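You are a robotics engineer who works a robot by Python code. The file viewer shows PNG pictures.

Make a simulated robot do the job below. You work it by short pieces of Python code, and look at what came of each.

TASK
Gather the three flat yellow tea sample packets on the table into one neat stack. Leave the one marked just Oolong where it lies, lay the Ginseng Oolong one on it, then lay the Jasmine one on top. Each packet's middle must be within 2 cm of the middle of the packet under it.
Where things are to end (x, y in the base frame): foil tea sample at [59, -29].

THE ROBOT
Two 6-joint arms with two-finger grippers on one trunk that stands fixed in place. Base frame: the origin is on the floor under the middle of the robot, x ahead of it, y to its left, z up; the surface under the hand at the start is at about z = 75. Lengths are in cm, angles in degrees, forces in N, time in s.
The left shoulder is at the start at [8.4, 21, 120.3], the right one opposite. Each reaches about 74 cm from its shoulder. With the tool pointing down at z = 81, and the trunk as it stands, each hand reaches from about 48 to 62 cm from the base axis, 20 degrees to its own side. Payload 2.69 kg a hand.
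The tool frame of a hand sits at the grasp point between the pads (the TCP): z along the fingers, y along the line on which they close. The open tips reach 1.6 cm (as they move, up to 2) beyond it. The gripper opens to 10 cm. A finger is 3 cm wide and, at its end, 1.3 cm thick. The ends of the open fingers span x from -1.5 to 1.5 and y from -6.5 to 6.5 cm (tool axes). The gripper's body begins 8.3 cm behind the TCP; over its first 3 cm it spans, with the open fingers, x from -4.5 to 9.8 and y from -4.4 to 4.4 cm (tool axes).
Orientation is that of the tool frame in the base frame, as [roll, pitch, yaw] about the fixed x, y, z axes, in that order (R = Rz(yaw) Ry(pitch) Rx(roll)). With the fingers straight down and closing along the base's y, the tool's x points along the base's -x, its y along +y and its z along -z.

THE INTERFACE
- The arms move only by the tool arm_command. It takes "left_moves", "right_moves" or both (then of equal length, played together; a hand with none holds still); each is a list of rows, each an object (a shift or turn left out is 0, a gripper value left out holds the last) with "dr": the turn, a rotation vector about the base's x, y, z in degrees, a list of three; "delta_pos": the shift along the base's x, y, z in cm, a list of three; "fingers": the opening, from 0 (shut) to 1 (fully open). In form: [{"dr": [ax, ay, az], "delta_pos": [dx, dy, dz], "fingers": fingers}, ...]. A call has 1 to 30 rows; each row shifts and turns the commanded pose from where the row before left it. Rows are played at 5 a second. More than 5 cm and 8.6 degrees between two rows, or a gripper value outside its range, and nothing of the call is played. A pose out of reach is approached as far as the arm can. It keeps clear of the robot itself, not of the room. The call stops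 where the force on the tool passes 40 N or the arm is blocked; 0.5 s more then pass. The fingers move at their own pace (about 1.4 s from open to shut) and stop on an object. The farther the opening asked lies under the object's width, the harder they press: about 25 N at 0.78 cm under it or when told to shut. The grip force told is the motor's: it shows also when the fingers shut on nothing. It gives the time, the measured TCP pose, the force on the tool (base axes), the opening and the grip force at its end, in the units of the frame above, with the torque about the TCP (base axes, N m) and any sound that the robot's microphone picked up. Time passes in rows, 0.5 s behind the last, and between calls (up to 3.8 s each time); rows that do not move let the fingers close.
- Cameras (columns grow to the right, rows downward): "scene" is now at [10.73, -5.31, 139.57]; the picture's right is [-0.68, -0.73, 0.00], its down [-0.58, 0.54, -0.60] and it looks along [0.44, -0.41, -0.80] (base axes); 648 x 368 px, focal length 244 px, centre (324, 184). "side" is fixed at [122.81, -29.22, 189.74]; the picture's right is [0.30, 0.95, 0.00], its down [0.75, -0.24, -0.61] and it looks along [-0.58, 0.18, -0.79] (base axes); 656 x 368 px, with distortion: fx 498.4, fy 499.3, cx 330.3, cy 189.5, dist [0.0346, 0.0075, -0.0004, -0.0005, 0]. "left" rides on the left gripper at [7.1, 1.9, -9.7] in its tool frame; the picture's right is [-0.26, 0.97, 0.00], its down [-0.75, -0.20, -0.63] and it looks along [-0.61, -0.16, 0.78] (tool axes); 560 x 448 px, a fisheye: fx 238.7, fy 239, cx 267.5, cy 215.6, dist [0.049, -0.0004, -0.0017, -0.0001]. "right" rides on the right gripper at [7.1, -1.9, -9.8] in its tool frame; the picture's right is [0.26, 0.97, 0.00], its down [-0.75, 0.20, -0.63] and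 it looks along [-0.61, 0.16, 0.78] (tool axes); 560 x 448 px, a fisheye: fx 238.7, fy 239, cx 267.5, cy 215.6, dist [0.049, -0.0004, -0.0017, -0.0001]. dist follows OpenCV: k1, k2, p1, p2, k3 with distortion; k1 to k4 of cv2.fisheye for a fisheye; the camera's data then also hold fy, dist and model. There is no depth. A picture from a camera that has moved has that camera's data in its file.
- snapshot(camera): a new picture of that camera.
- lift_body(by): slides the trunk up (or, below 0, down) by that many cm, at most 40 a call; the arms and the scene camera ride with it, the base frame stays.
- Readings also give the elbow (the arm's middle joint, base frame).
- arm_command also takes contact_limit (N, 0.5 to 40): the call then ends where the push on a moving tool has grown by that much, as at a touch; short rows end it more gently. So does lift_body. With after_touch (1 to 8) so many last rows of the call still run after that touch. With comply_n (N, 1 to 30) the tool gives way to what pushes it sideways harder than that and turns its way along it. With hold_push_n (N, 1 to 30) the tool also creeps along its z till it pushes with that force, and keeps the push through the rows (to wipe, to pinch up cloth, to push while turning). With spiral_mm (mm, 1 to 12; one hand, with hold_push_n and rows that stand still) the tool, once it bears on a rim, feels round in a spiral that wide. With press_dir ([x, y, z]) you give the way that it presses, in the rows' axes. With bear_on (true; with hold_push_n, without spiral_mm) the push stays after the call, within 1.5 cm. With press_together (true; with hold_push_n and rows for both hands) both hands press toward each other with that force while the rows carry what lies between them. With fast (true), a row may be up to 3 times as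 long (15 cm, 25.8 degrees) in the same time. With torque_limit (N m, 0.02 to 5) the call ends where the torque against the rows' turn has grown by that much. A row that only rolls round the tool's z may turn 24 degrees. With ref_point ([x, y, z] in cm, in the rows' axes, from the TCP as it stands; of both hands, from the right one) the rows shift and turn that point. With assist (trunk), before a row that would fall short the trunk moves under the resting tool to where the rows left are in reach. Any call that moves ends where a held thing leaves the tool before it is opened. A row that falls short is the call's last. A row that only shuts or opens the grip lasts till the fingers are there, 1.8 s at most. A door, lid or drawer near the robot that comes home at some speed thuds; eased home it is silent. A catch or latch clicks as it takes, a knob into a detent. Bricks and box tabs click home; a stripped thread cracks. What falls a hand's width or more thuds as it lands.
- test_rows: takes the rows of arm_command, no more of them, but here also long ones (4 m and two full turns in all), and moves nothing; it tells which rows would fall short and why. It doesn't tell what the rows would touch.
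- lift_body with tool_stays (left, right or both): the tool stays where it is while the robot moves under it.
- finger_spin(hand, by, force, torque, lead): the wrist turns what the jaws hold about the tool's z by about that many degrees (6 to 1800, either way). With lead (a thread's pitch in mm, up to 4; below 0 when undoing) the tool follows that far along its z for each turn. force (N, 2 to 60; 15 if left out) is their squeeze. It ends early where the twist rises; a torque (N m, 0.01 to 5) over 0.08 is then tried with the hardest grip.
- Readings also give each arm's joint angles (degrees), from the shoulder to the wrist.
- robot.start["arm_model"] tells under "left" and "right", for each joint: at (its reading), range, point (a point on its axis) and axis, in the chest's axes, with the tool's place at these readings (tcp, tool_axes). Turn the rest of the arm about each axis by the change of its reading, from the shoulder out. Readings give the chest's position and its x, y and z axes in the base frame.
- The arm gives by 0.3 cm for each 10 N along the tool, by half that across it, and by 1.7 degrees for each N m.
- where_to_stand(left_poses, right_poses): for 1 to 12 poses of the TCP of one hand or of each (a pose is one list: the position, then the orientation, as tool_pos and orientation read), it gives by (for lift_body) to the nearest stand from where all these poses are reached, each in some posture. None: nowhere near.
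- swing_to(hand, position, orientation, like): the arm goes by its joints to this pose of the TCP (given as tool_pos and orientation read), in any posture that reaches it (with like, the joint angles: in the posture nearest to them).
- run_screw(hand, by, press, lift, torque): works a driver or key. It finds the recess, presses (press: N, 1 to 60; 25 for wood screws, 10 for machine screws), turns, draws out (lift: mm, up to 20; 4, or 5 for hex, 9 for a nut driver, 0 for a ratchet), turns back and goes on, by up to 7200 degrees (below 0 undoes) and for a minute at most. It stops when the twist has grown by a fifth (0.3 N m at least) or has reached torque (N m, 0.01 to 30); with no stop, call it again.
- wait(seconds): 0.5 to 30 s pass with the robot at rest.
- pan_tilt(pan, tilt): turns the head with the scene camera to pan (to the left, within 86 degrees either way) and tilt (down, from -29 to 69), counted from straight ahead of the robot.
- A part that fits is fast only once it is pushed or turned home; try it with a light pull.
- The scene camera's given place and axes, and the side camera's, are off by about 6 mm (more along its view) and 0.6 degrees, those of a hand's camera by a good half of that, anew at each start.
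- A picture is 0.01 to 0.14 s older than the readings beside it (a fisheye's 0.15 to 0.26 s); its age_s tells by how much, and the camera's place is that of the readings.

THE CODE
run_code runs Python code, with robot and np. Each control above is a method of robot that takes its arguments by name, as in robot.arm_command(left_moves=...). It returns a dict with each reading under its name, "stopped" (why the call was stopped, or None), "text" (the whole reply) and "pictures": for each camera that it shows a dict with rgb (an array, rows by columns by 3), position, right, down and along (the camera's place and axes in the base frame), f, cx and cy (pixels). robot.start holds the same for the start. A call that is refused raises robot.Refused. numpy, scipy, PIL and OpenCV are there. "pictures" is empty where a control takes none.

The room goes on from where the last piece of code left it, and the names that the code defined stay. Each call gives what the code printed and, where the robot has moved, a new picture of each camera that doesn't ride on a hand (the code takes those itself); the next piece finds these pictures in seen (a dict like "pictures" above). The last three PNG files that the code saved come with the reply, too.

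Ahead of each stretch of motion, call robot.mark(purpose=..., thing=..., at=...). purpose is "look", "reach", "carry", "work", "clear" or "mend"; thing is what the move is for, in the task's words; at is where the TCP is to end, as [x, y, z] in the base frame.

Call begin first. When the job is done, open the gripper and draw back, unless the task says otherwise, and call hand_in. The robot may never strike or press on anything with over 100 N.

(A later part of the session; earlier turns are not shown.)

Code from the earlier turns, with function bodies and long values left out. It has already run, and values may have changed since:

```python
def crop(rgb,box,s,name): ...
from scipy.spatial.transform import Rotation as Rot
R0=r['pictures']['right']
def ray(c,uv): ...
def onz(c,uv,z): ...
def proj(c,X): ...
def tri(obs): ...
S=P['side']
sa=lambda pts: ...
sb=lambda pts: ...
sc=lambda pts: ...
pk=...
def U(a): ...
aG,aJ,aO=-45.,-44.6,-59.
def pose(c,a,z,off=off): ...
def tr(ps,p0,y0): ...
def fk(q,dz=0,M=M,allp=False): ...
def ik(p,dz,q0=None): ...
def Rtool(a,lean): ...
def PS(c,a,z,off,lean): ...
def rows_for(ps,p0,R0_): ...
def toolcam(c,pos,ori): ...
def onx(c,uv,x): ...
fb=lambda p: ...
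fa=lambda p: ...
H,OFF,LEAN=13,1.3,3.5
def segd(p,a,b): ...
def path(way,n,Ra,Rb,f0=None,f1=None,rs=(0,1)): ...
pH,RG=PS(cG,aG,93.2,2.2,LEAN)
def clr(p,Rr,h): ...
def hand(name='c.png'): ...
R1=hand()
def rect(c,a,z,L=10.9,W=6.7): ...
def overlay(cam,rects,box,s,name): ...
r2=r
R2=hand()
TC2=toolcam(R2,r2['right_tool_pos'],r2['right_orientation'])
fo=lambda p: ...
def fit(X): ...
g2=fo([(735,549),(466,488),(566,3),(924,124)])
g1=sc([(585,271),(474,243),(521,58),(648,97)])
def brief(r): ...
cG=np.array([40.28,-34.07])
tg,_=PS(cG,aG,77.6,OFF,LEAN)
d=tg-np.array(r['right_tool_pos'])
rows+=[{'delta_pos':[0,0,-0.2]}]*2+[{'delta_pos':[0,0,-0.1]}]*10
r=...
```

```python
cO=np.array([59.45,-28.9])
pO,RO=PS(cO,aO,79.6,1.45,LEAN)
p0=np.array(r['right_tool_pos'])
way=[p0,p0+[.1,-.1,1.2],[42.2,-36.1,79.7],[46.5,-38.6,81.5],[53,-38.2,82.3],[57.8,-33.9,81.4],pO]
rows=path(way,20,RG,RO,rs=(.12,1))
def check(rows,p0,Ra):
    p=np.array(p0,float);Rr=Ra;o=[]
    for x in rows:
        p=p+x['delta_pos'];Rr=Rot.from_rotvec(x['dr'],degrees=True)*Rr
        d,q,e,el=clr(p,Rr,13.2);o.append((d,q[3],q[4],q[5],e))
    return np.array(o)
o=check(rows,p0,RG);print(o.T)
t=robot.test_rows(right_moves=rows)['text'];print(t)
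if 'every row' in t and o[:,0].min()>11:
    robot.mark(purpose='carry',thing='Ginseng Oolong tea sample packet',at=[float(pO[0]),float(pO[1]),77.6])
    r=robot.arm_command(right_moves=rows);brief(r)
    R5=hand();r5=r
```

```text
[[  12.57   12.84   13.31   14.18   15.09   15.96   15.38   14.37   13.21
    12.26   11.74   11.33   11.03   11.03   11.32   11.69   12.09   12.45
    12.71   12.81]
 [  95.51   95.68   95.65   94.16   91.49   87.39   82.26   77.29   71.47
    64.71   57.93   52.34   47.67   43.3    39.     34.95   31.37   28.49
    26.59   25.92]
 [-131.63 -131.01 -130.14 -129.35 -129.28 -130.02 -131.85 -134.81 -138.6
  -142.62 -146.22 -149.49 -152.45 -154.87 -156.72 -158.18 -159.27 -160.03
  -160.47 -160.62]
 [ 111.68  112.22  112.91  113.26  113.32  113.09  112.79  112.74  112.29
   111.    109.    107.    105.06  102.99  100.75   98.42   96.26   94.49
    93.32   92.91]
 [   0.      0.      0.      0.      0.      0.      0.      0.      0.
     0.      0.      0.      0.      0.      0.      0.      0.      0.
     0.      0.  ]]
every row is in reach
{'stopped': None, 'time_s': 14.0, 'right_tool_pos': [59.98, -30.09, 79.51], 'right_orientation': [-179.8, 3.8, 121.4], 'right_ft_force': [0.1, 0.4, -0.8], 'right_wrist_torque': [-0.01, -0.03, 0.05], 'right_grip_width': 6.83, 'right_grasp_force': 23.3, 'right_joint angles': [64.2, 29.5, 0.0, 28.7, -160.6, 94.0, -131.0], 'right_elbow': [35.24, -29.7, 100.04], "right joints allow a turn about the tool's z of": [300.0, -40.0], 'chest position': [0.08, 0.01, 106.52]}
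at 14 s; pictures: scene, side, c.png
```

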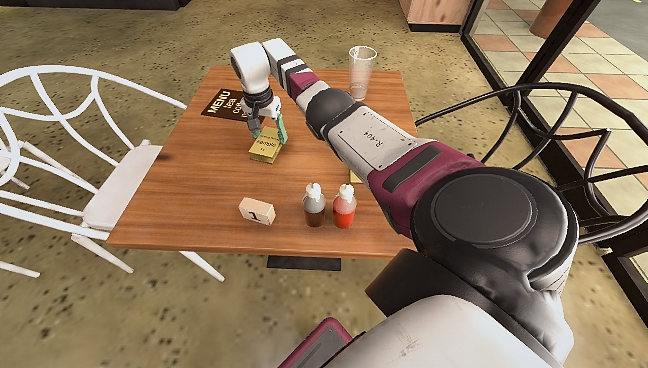

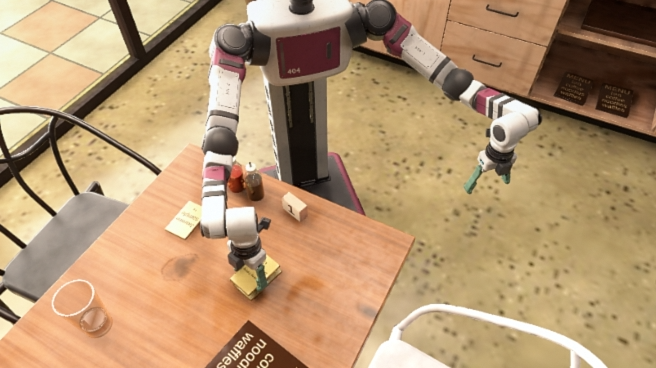

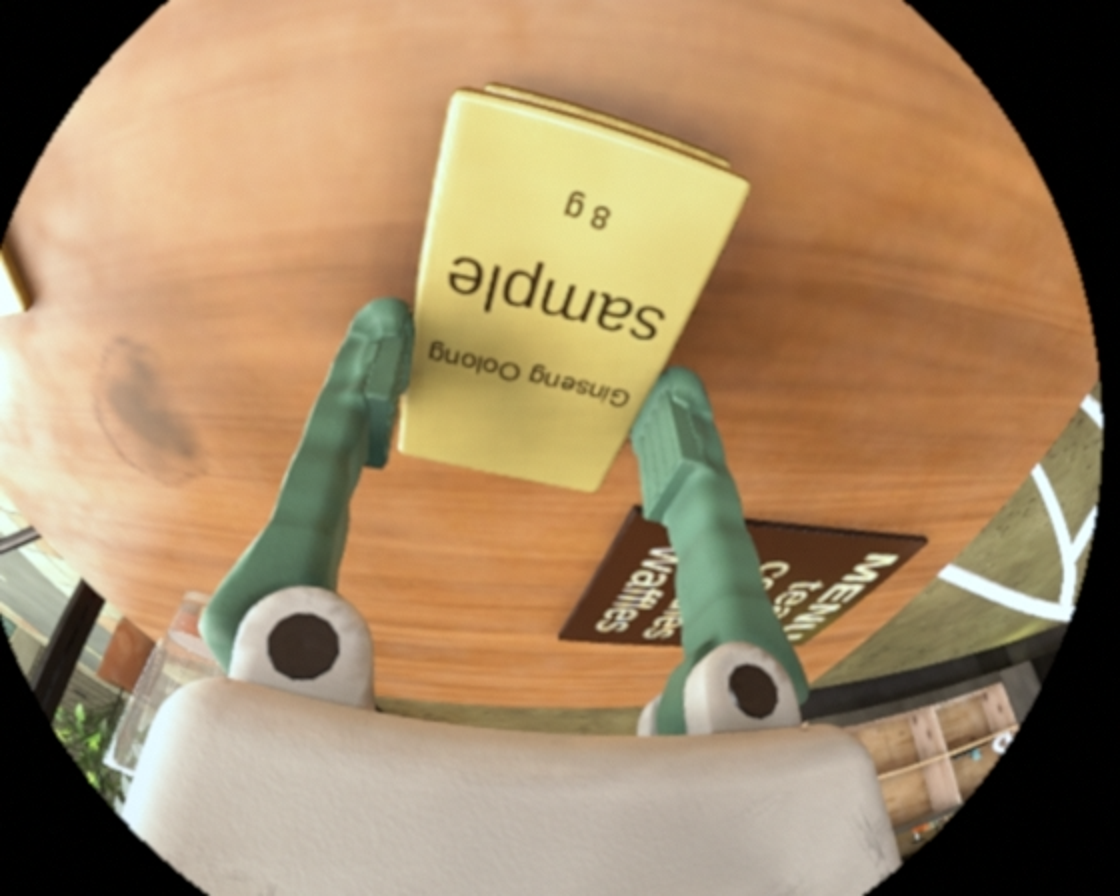

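```python
dz=r['right_tool_pos'][2]-77.11
g=onz(R5,sc([(455,89),(750,184)]),75.5+dz);o_=onz(R5,sc([(487,83),(730,162)]),75.5)
for X in(g,o_): print(X,X.mean(0),np.linalg.norm(X[1]-X[0]),np.degrees(np.arctan2(*(X[1]-X[0])[[1,0]]))-90)
crop(R5['rgb'],(210,25,390,115),6,'a.png')
crop(seen['side']['rgb'],(215,240,305,315),10,'b.png')
crop(seen['scene']['rgb'],(235,110,305,175),12,'c.png')
```

```text
[[ 53.43 -26.16  77.9 ]
 [ 59.29 -22.64  77.9 ]] [ 56.36 -24.4   77.9 ] 6.836204027507825 -59.012163892194884
[[ 53.69 -25.86  75.5 ]
 [ 59.48 -22.36  75.5 ]] [ 56.59 -24.11  75.5 ] 6.75470504473069 -58.87793339488286
at 14 s; pictures: a.png, b.png, c.png
```

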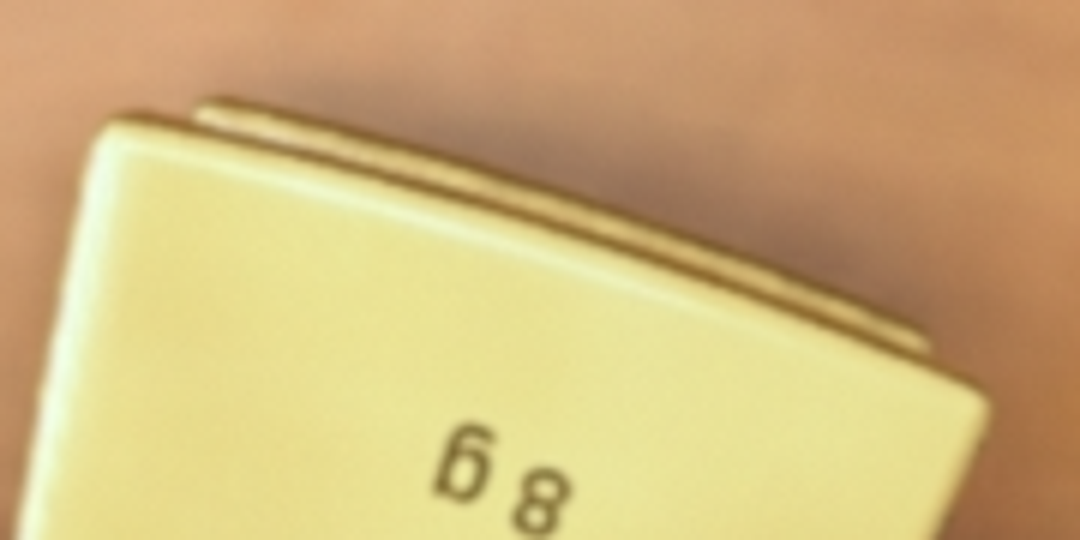

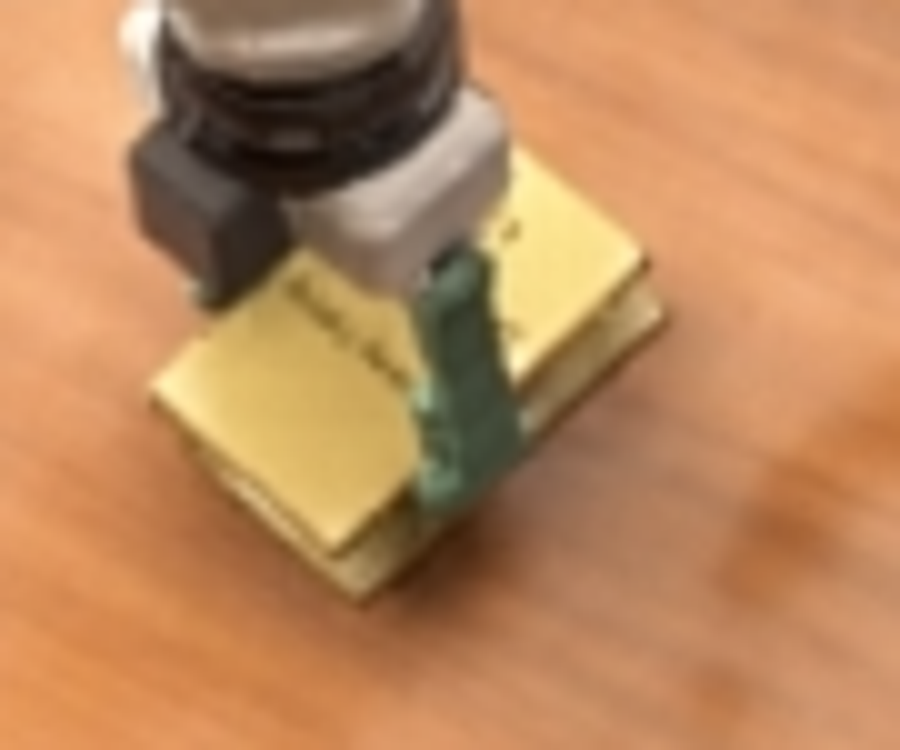

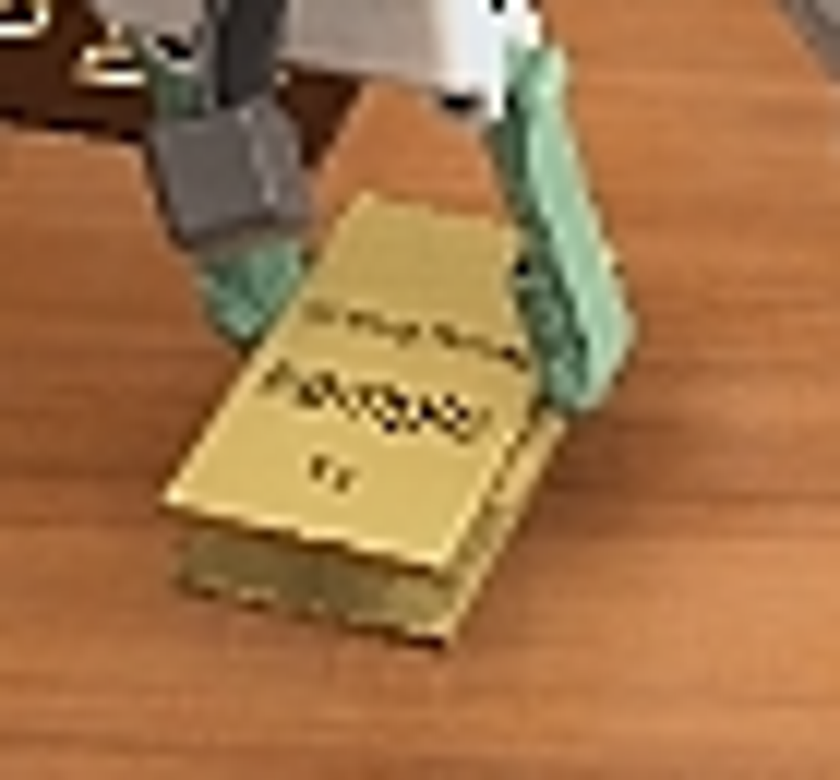

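```python
rows=[{'delta_pos':[0.04,0.07,-0.35]}]*4+[{'delta_pos':[0,0,-0.1]}]*9
print(robot.test_rows(right_moves=rows)['text'])
r=robot.arm_command(right_moves=rows,contact_limit=2);brief(r)
R6=hand();r6=r
```

```text
every row is in reach
{'stopped': "stopped in row 8 (right hand): the force on the tool changed by as much as was asked; the commanded pose now lies on the row's line, as far along as the tool got", 'time_s': 16.2, 'right_tool_pos': [60.25, -29.72, 77.84], 'right_orientation': [-179.8, 3.5, 121.5], 'right_ft_force': [0.5, 0.1, 0.4], 'right_wrist_torque': [0.02, 0.05, 0.05], 'right_grip_width': 6.83, 'right_grasp_force': 23.6, 'right_joint angles': [65.6, 28.4, 0.0, 22.2, -161.3, 89.1, -131.9], 'right_elbow': [35.57, -29.12, 100.55], "right joints allow a turn about the tool's z of": [300.0, -40.0], 'chest position': [0.06, 0.01, 106.52]}
stopped in row 8 (right hand): the force on the tool changed by as much as was asked; the commanded pose now lies on the row's line, as far along as the tool got
at 16 s; pictures: scene, side, c.png
```

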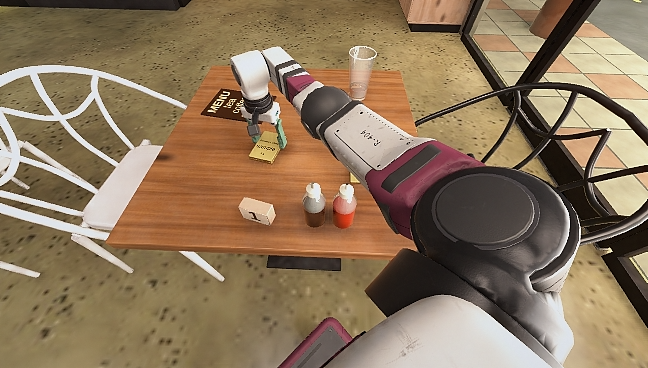

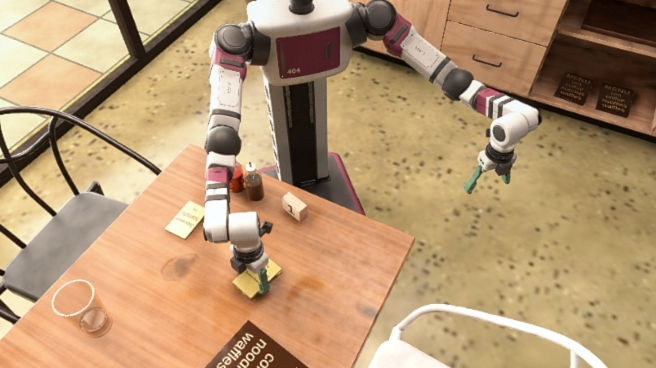

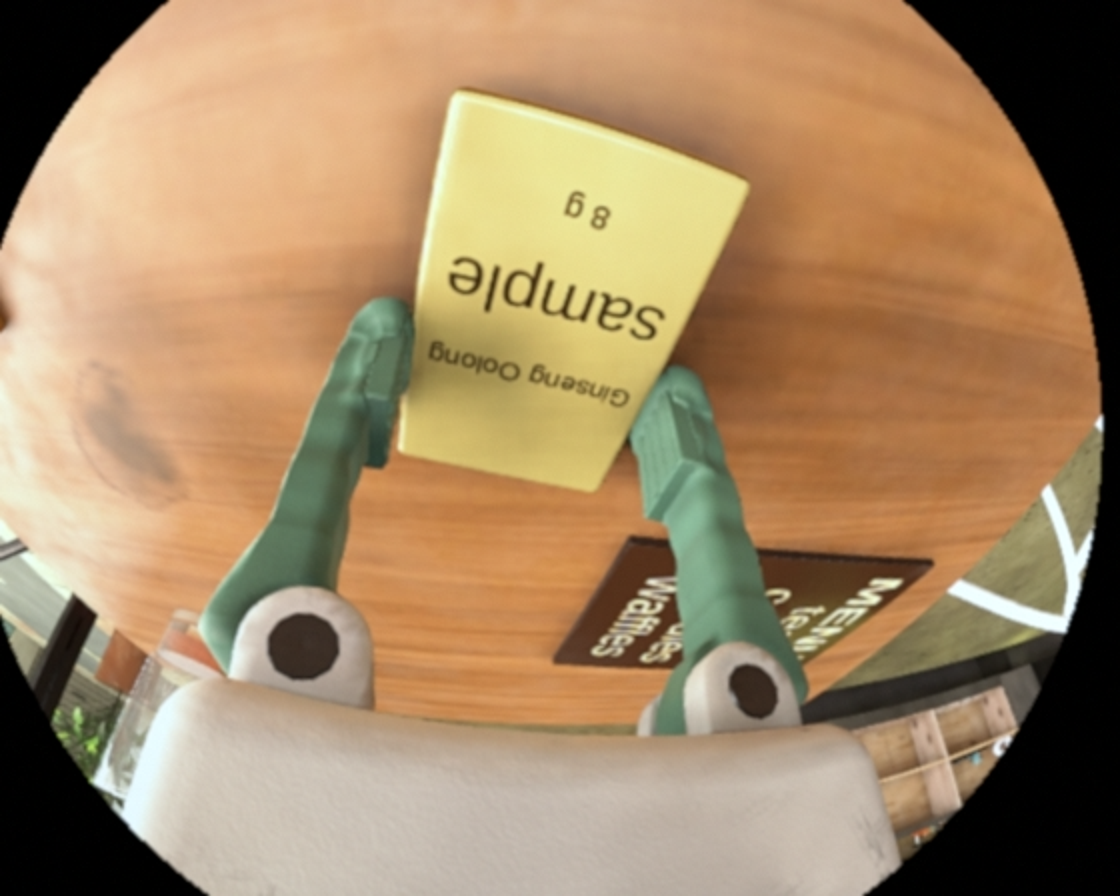

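```python
p0=np.array(r['right_tool_pos'])
cJ=np.array([36.3,-43.33]);aJ=-45.
pJ,RJ=PS(cJ,aJ,79.6,OFF,LEAN)
robot.mark(purpose='clear',thing='Ginseng Oolong tea sample packet',at=[float(x) for x in p0])
r=robot.arm_command(right_moves=[{'fingers':0.8}]);brief(r)
p0=np.array(r['right_tool_pos'])
way=[p0,p0+[-.05,-.05,1.5],[59.3,-31.6,80.9],[57.3,-34.8,82],[52.5,-39.3,82.6],[43,-43.2,82.2],[38.5,-44.1,80.9],pJ]
rows=path(way,18,RO,RJ,rs=(.1,.95))
o=check(rows,p0,RO);t=robot.test_rows(right_moves=rows)['text'];print(t,o[:,0].min())
if 'every row' in t and o[:,0].min()>11 and r['right_grip_width']>7.6:
    robot.mark(purpose='reach',thing='Jasmine tea sample packet',at=[float(pJ[0]),float(pJ[1]),76.9])
    r=robot.arm_command(right_moves=rows);brief(r)
    R7=hand();r7=r
    overlay(R7,[rect(cJ,aJ,75.55,10.8,6.85)],(60,20,460,340),3,'a.png')
    crop(robot.snapshot(camera='side')['pictures']['side']['rgb'],(215,240,305,315),10,'b.png')
```

```text
{'stopped': None, 'time_s': 16.9, 'right_tool_pos': [60.19, -29.69, 77.89], 'right_orientation': [-179.7, 3.6, 121.0], 'right_ft_force': [-0.2, 0.0, 1.6], 'right_mean force': [0.05, -0.16, 0.73], 'right_wrist_torque': [0.02, 0.06, -0.01], 'right_grip_width': 8.02, 'right_grasp_force': 0.5, 'right_joint angles': [66.4, 28.4, 0.0, 20.4, -161.5, 88.2, -131.8], 'right_elbow': [35.92, -28.63, 100.85], "right joints allow a turn about the tool's z of": [300.0, -40.0], 'chest position': [0.06, 0.01, 106.52]}
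every row is in reach 11.3111689799485
{'stopped': None, 'time_s': 21.3, 'right_tool_pos': [37.26, -44.28, 79.54], 'right_orientation': [179.8, 3.4, 135.1], 'right_ft_force': [0.1, 0.4, 1.0], 'right_wrist_torque': [-0.02, 0.0, 0.0], 'right_grip_width': 8.02, 'right_grasp_force': 0.1, 'right_joint angles': [10.0, 69.3, 0.0, 90.0, -112.9, 97.0, -132.4], 'right_elbow': [13.13, -47.95, 97.46], "right joints allow a turn about the tool's z of": [300.0, -40.0], 'chest position': [0.06, -0.01, 106.52]}
at 21 s; pictures: scene, side, c.png, a.png, b.png
```

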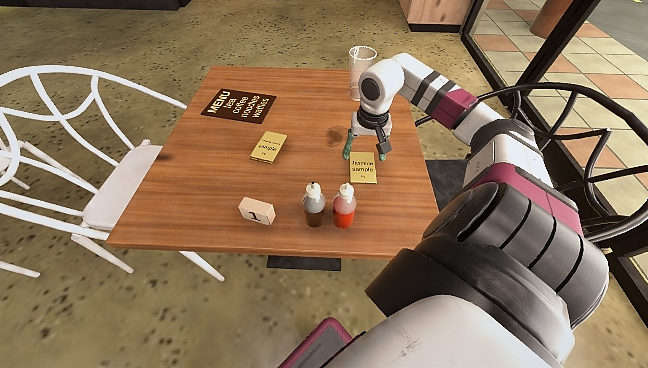

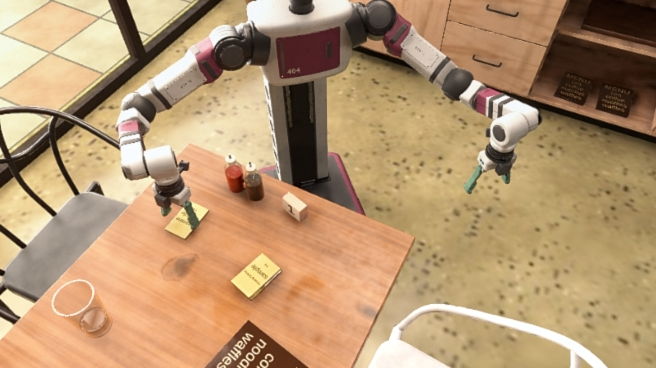

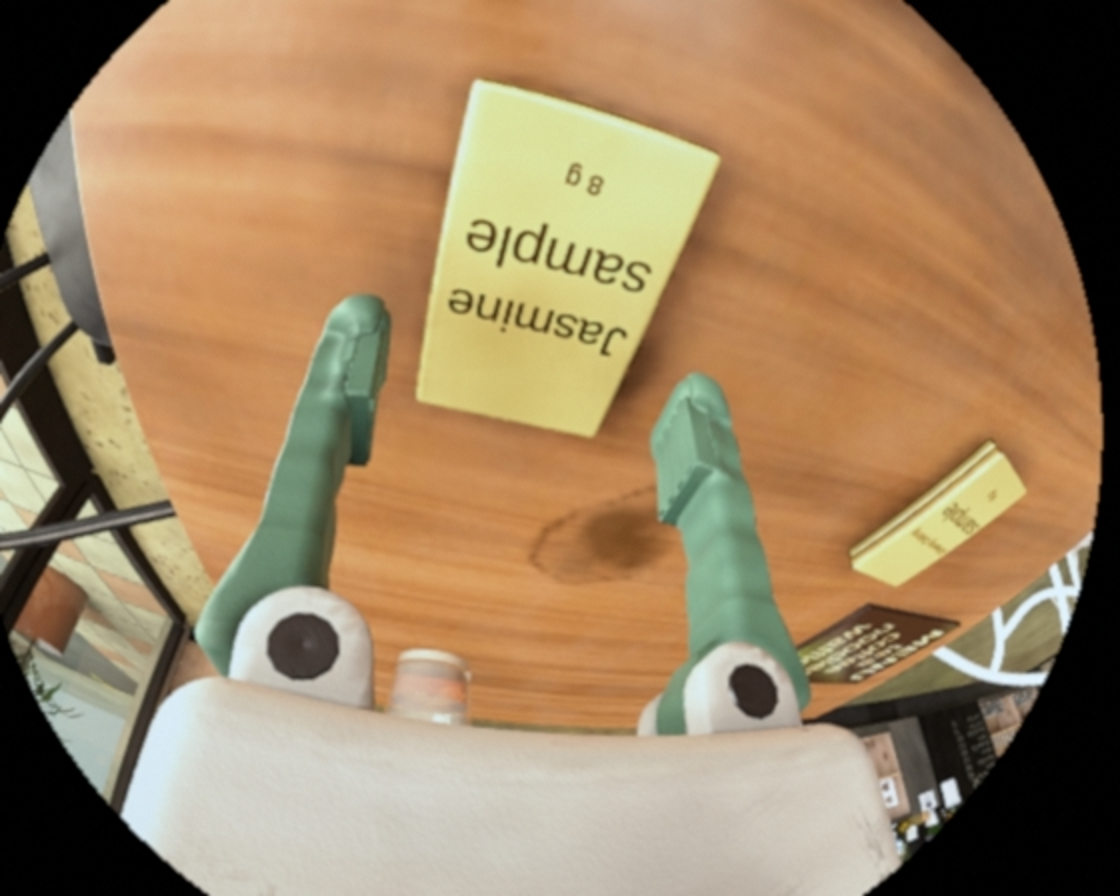

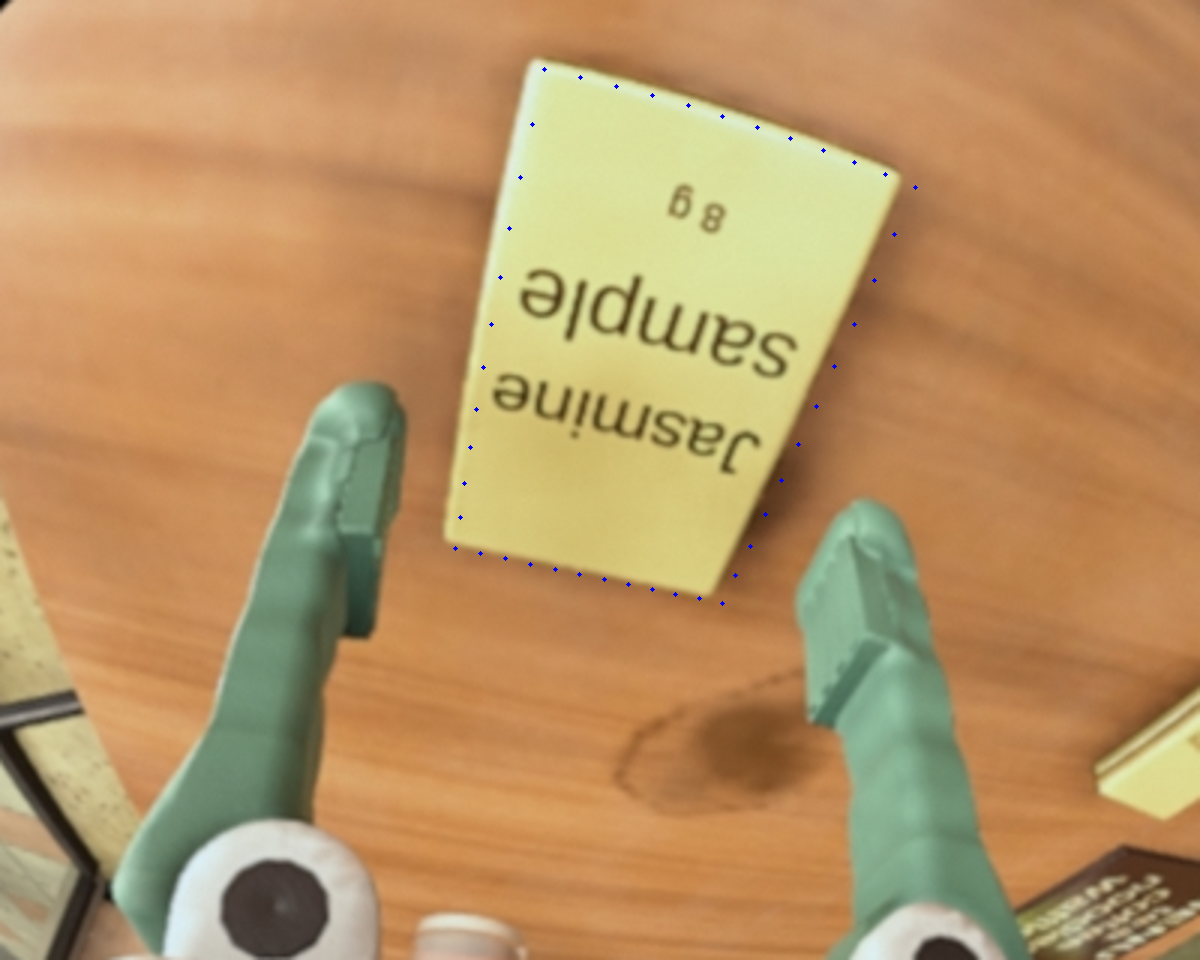

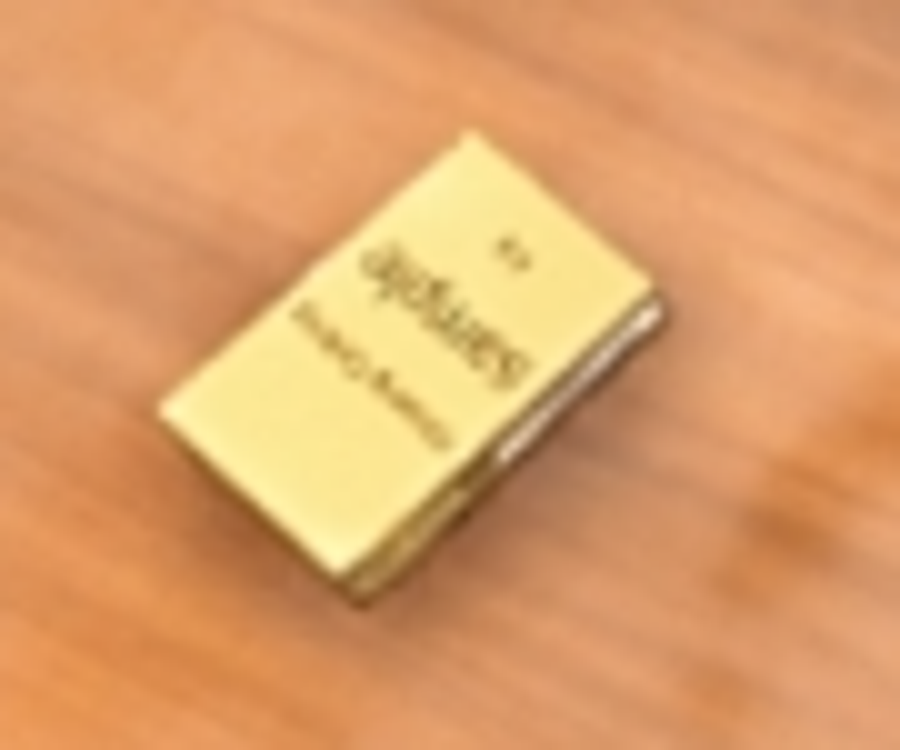

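```python
sd=lambda p:(np.array(p)+.5)/10+[215,240]-.5
print('G on stack',fit(onz(S,sd([(339,575),(157,408),(470,127),(657,285)]),76.3)),'O',fit(onz(S,pk['O'][0],75.6)))
rows=[{'delta_pos':[0,0,-0.43]}]*5+[{'delta_pos':[0,0,-0.2]}]+[{'delta_pos':[0,0,-0.1]}]*9
r=robot.arm_command(right_moves=rows,contact_limit=3);brief(r)
if r['stopped'] and r['right_tool_pos'][2]<77.1:
    r=robot.arm_command(right_moves=[{'delta_pos':[0,0,0.04],'fingers':0.72},{'delta_pos':[0,0,0.03],'fingers':0.65},{'fingers':0.58}]);brief(r)
R8=hand();r8=r
```

```text
G on stack (array([ 59.16, -29.33,  76.3 ]), -59.2, 10.84, 6.88) O (array([ 59.52, -29.03,  75.6 ]), -58.6, 10.8, 6.64)
{'stopped': "stopped in row 13 (right hand): the force on the tool changed by as much as was asked; the commanded pose now lies on the row's line, as far along as the tool got", 'time_s': 24.3, 'right_tool_pos': [37.34, -44.34, 76.89], 'right_orientation': [-180.0, 3.5, 135.1], 'right_ft_force': [-0.1, 0.6, 0.2], 'right_wrist_torque': [-0.02, 0.03, 0.02], 'right_grip_width': 8.02, 'right_grasp_force': 0.1, 'right_joint angles': [9.0, 65.6, 0.0, 88.7, -116.9, 95.6, -133.9], 'right_elbow': [12.68, -47.11, 95.53], "right joints allow a turn about the tool's z of": [300.0, -30.0], 'chest position': [0.06, 0.01, 106.51]}
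stopped in row 13 (right hand): the force on the tool changed by as much as was asked; the commanded pose now lies on the row's line, as far along as the tool got
{'stopped': None, 'time_s': 26.2, 'right_tool_pos': [37.29, -44.18, 77.0], 'right_orientation': [-179.7, 3.5, 135.3], 'right_ft_force': [0.4, 0.1, 2.5], 'right_wrist_torque': [-0.05, 0.06, 0.05], 'right_grip_width': 6.83, 'right_grasp_force': 24.1, 'right_joint angles': [9.2, 65.6, 0.0, 88.9, -117.1, 96.2, -133.8], 'right_elbow': [13.09, -47.26, 95.42], "right joints allow a turn about the tool's z of": [300.0, -30.0], 'chest position': [0.05, 0.03, 106.52]}
at 26 s; pictures: scene, side, c.png
```

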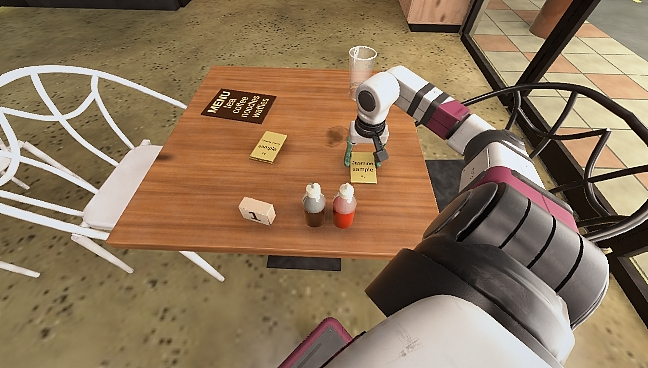

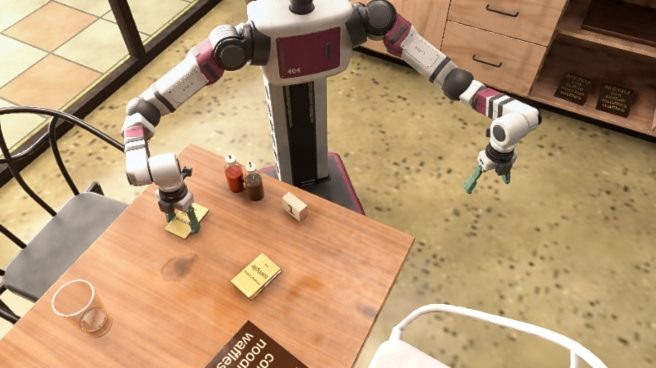

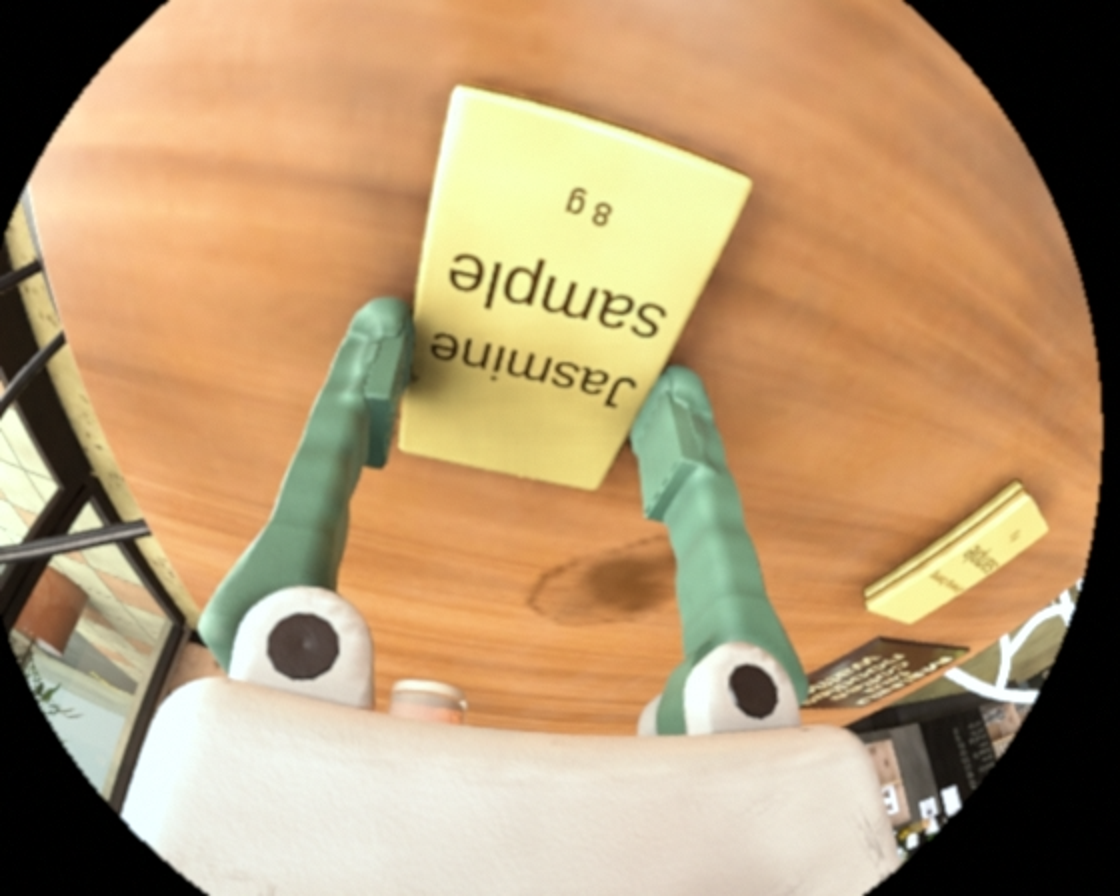

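```python
p0=np.array(r['right_tool_pos']);pT=np.array([60.2,-29.9,80.3])
way=[p0,p0+[.1,0,1.3],[38.6,-44,80.4],[43,-43.1,82.2],[52.5,-39.3,82.7],[57.5,-34.4,82.1],pT]
rows=path(way,20,RJ,RO,rs=(.1,1))
o=check(rows,p0,RJ);t=robot.test_rows(right_moves=rows)['text'];print(t,o[:,0].min())
if 'every row' in t and o[:,0].min()>11:
    robot.mark(purpose='carry',thing='Jasmine tea sample packet',at=[60.2,-29.9,78.4])
    r=robot.arm_command(right_moves=rows);brief(r)
    R9=hand();r9=r
    crop(R9['rgb'],(210,25,390,115),6,'a.png')
```

```text
every row is in reach 11.260260070361161
{'stopped': None, 'time_s': 30.6, 'right_tool_pos': [60.18, -30.07, 80.23], 'right_orientation': [179.8, 3.5, 121.0], 'right_ft_force': [-0.7, 0.4, 0.3], 'right_wrist_torque': [-0.02, 0.0, 0.01], 'right_grip_width': 6.83, 'right_grasp_force': 23.4, 'right_joint angles': [64.8, 29.9, 0.0, 28.7, -160.2, 94.6, -130.7], 'right_elbow': [35.1, -29.52, 100.68], "right joints allow a turn about the tool's z of": [300.0, -40.0], 'chest position': [0.07, -0.01, 106.52]}
at 31 s; pictures: scene, side, c.png, a.png
```

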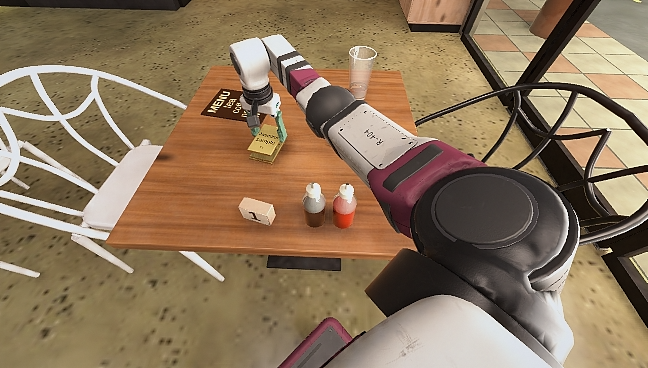

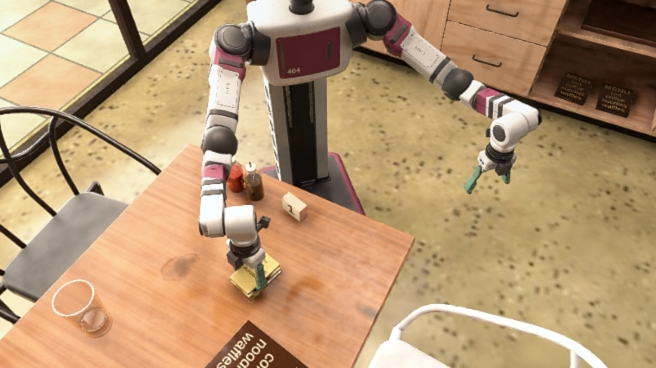

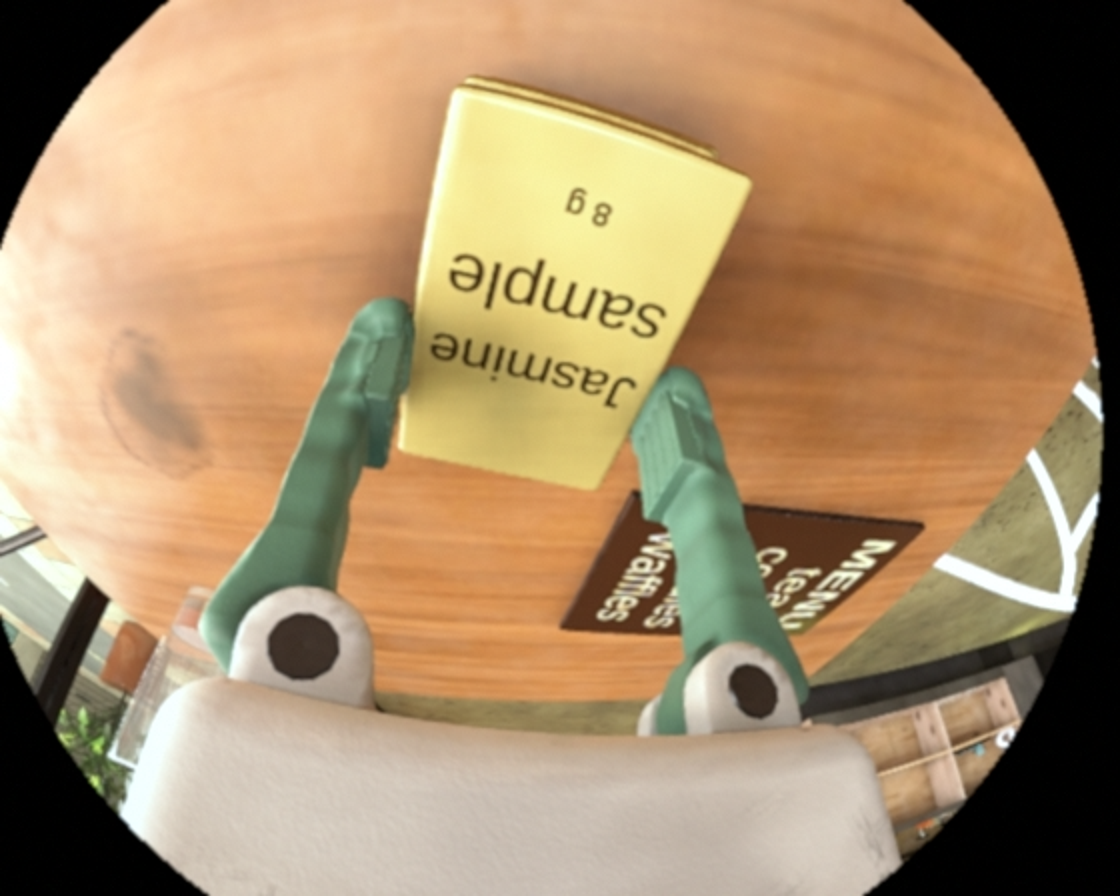

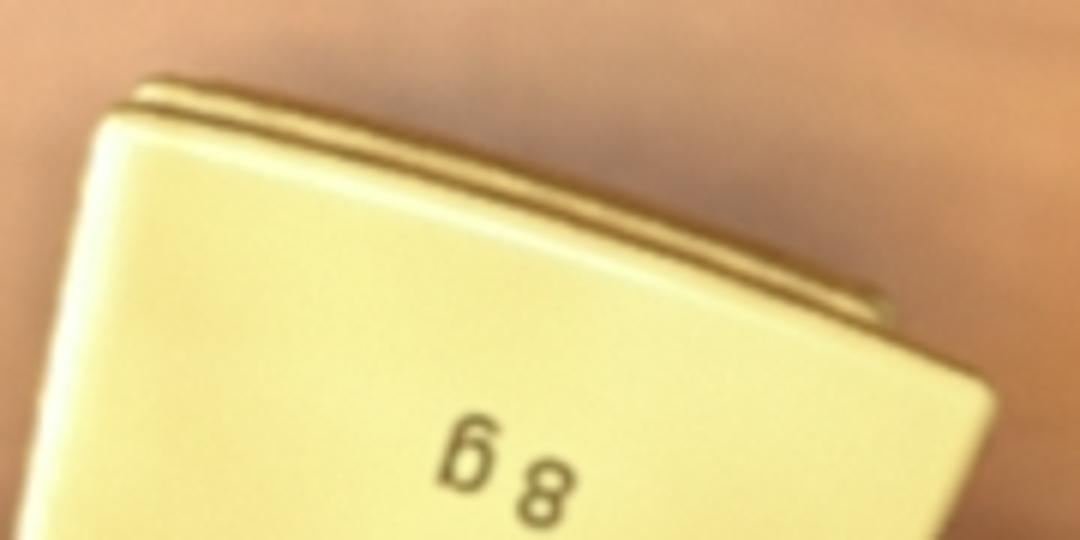

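```python
fz=lambda p:(np.array(p)+.5)/6+[210,25]-.5
dz=r['right_tool_pos'][2]-77.0
j=onz(R9,fz([(103,95),(1002,388)]),75.5+dz);g=onz(R9,fz([(138,70),(885,300)]),76.15)
for X in(j,g): print(X.mean(0),np.linalg.norm(X[1]-X[0]),np.degrees(np.arctan2(*(X[1]-X[0])[[1,0]]))-90)
d=(g.mean(0)*.7+o_.mean(0)*.3-j.mean(0))[:2];print(d)
assert np.linalg.norm(d)<0.7
rows=[{'delta_pos':[float(d[0]/4),float(d[1]/4),-0.35]}]*4+[{'delta_pos':[0,0,-0.1]}]*9
r=robot.arm_command(right_moves=rows,contact_limit=2.5);brief(r)
R10=hand()
crop(robot.snapshot(camera='side')['pictures']['side']['rgb'],(215,240,305,315),10,'b.png')
```

```text
[ 56.38 -24.34  78.73] 6.759890870702749 -59.56211886611466
[ 56.18 -24.32  76.15] 6.74888109472348 -59.216496062157574
[-0.08  0.08]
{'stopped': "stopped in row 9 (right hand): the force on the tool changed by as much as was asked; the commanded pose now lies on the row's line, as far along as the tool got", 'time_s': 32.9, 'right_tool_pos': [60.13, -30.08, 78.71], 'right_orientation': [179.9, 3.5, 121.0], 'right_ft_force': [-0.8, -0.1, 1.8], 'right_wrist_torque': [0.02, 0.05, 0.0], 'right_grip_width': 6.83, 'right_grasp_force': 23.8, 'right_joint angles': [64.3, 29.1, 0.0, 26.4, -160.5, 91.8, -131.0], 'right_elbow': [35.35, -29.56, 100.37], "right joints allow a turn about the tool's z of": [300.0, -40.0], 'chest position': [0.05, 0.02, 106.52]}
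stopped in row 9 (right hand): the force on the tool changed by as much as was asked; the commanded pose now lies on the row's line, as far along as the tool got
at 33 s; pictures: scene, side, c.png, b.png
```

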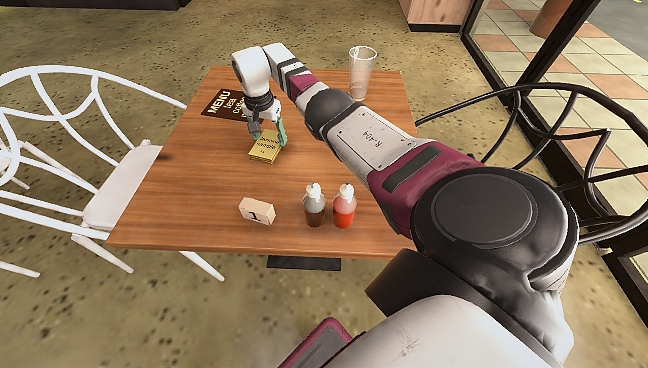

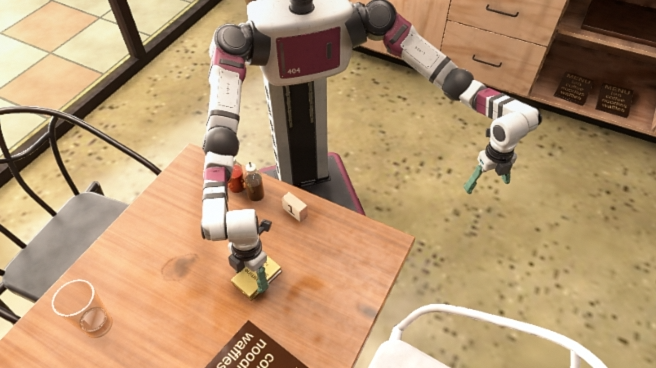

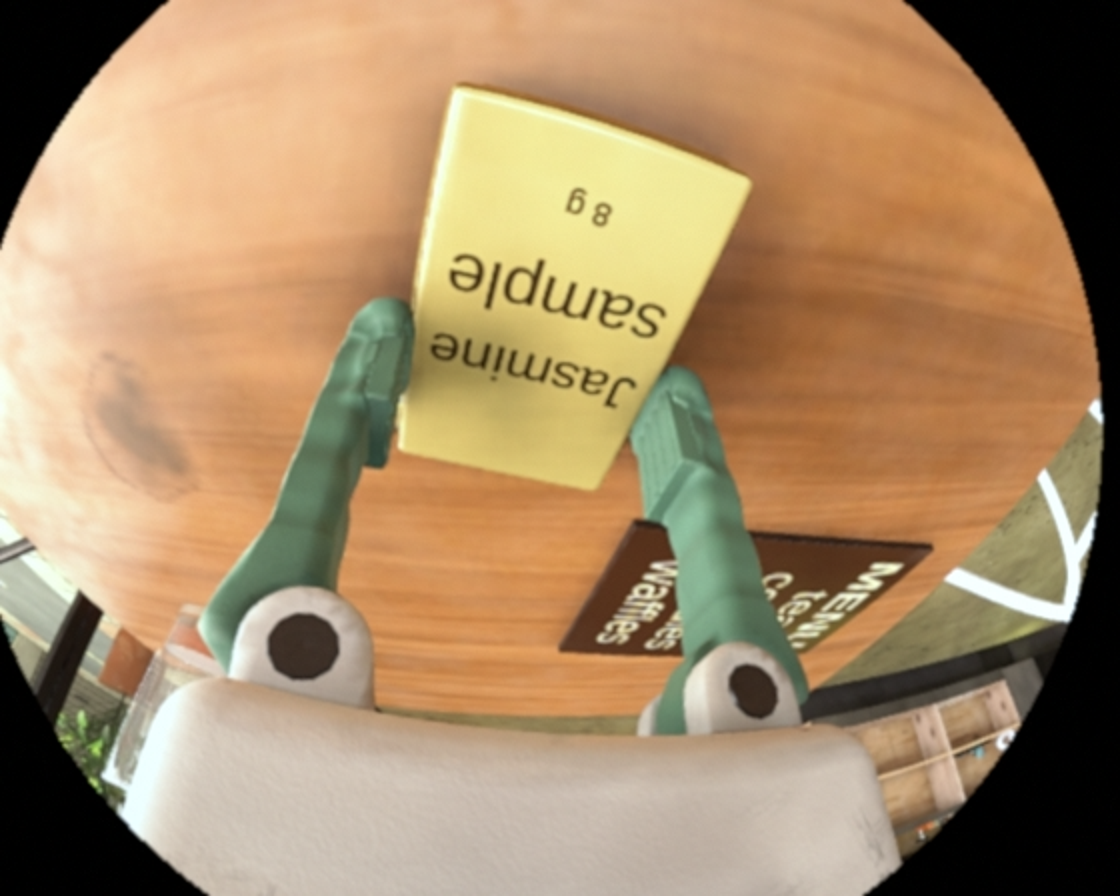

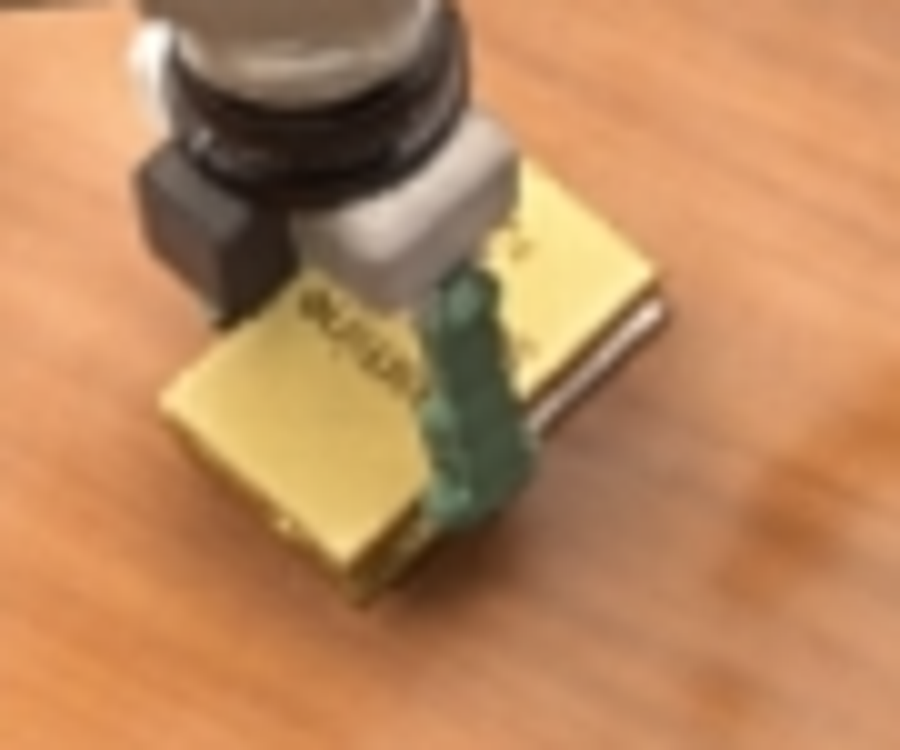

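```python
p0=np.array(r['right_tool_pos']);pE=np.array([52.5,-41.5,91.5])
way=[p0,p0+[-.05,-.05,1.8],[59.3,-31.8,83.5],[56.5,-36.5,88],pE]
rows=path(way,12,RO,RO,f0=0.82,f1=1.0)
o=check(rows,p0,RO);t=robot.test_rows(right_moves=rows)['text'];print(t,o[:,0].min(),o[:,3].max())
if 'every row' in t and o[:,0].min()>11:
    robot.mark(purpose='clear',thing='Jasmine tea sample packet',at=[float(x) for x in pE])
    r=robot.arm_command(right_moves=[{'fingers':0.68},{'fingers':0.8}]+rows);brief(r)
    R11=hand()
    SF=robot.snapshot(camera='side')['pictures']['side'];CF=robot.snapshot(camera='scene')['pictures']['scene']
    crop(SF['rgb'],(215,240,305,315),10,'b.png')
    crop(CF['rgb'],(235,110,305,175),12,'a.png')
```

```text
right hand would fall short: row 9, 10, 11 (row 9: joint 5 at its end (1 is at the shoulder); short by 0.7 cm and 0.0 degrees; the last pose is in reach with the trunk moved by 5.0 cm; with assist the robot looks for a place from which the rows are in reach) 12.559110241188618 114.99999999999999
at 33 s; pictures: scene, side
```

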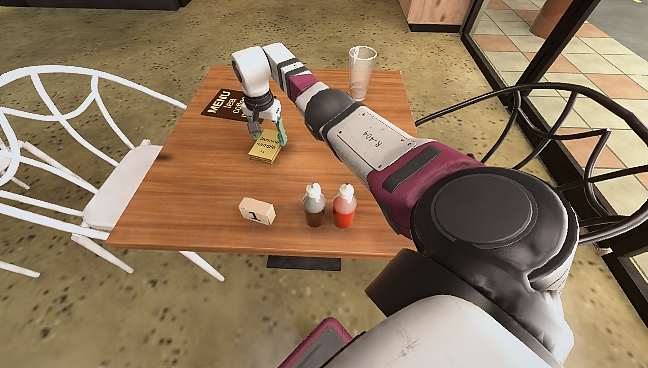

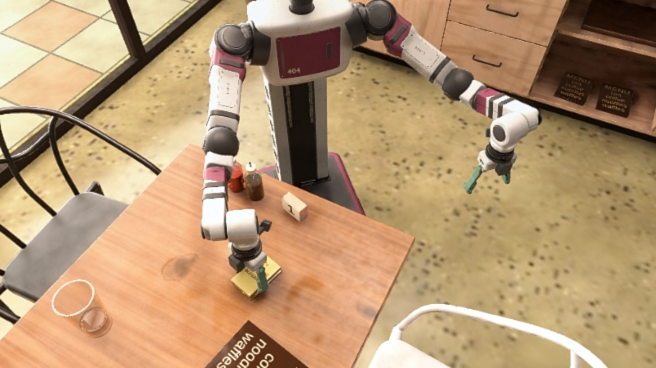

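```python
pE=np.array([52.5,-42.5,88.5])
way=[p0,p0+[-.05,-.05,1.8],[59.3,-31.8,83.2],[56.7,-36.7,86.3],pE]
rows=path(way,12,RO,RO,f0=0.82,f1=1.0)
o=check(rows,p0,RO);t=robot.test_rows(right_moves=rows)['text'];print(t,o[:,0].min(),o[:,3].max())
if 'every row' in t and o[:,0].min()>11:
    robot.mark(purpose='clear',thing='Jasmine tea sample packet',at=[float(x) for x in pE])
    r=robot.arm_command(right_moves=[{'fingers':0.68},{'fingers':0.8}]+rows);brief(r)
    R11=hand()
    SF=robot.snapshot(camera='side')['pictures']['side'];CF=robot.snapshot(camera='scene')['pictures']['scene']
    crop(SF['rgb'],(215,240,305,315),10,'b.png')
    crop(CF['rgb'],(235,110,305,175),12,'a.png')
```

```text
every row is in reach 12.558610682499673 113.5621022048155
{'stopped': None, 'time_s': 36.6, 'right_tool_pos': [52.6, -42.34, 88.53], 'right_orientation': [-179.7, 3.5, 121.1], 'right_ft_force': [0.3, 0.1, 0.6], 'right_wrist_torque': [-0.01, 0.01, 0.0], 'right_grip_width': 9.69, 'right_grasp_force': 0.1, 'right_joint angles': [53.9, 51.2, 0.0, 53.3, -144.3, 113.6, -136.1], 'right_elbow': [29.83, -40.13, 100.81], "right joints allow a turn about the tool's z of": [300.0, -30.0], 'chest position': [0.07, 0.0, 106.52]}
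at 37 s; pictures: scene, side, c.png, b.png, a.png
```

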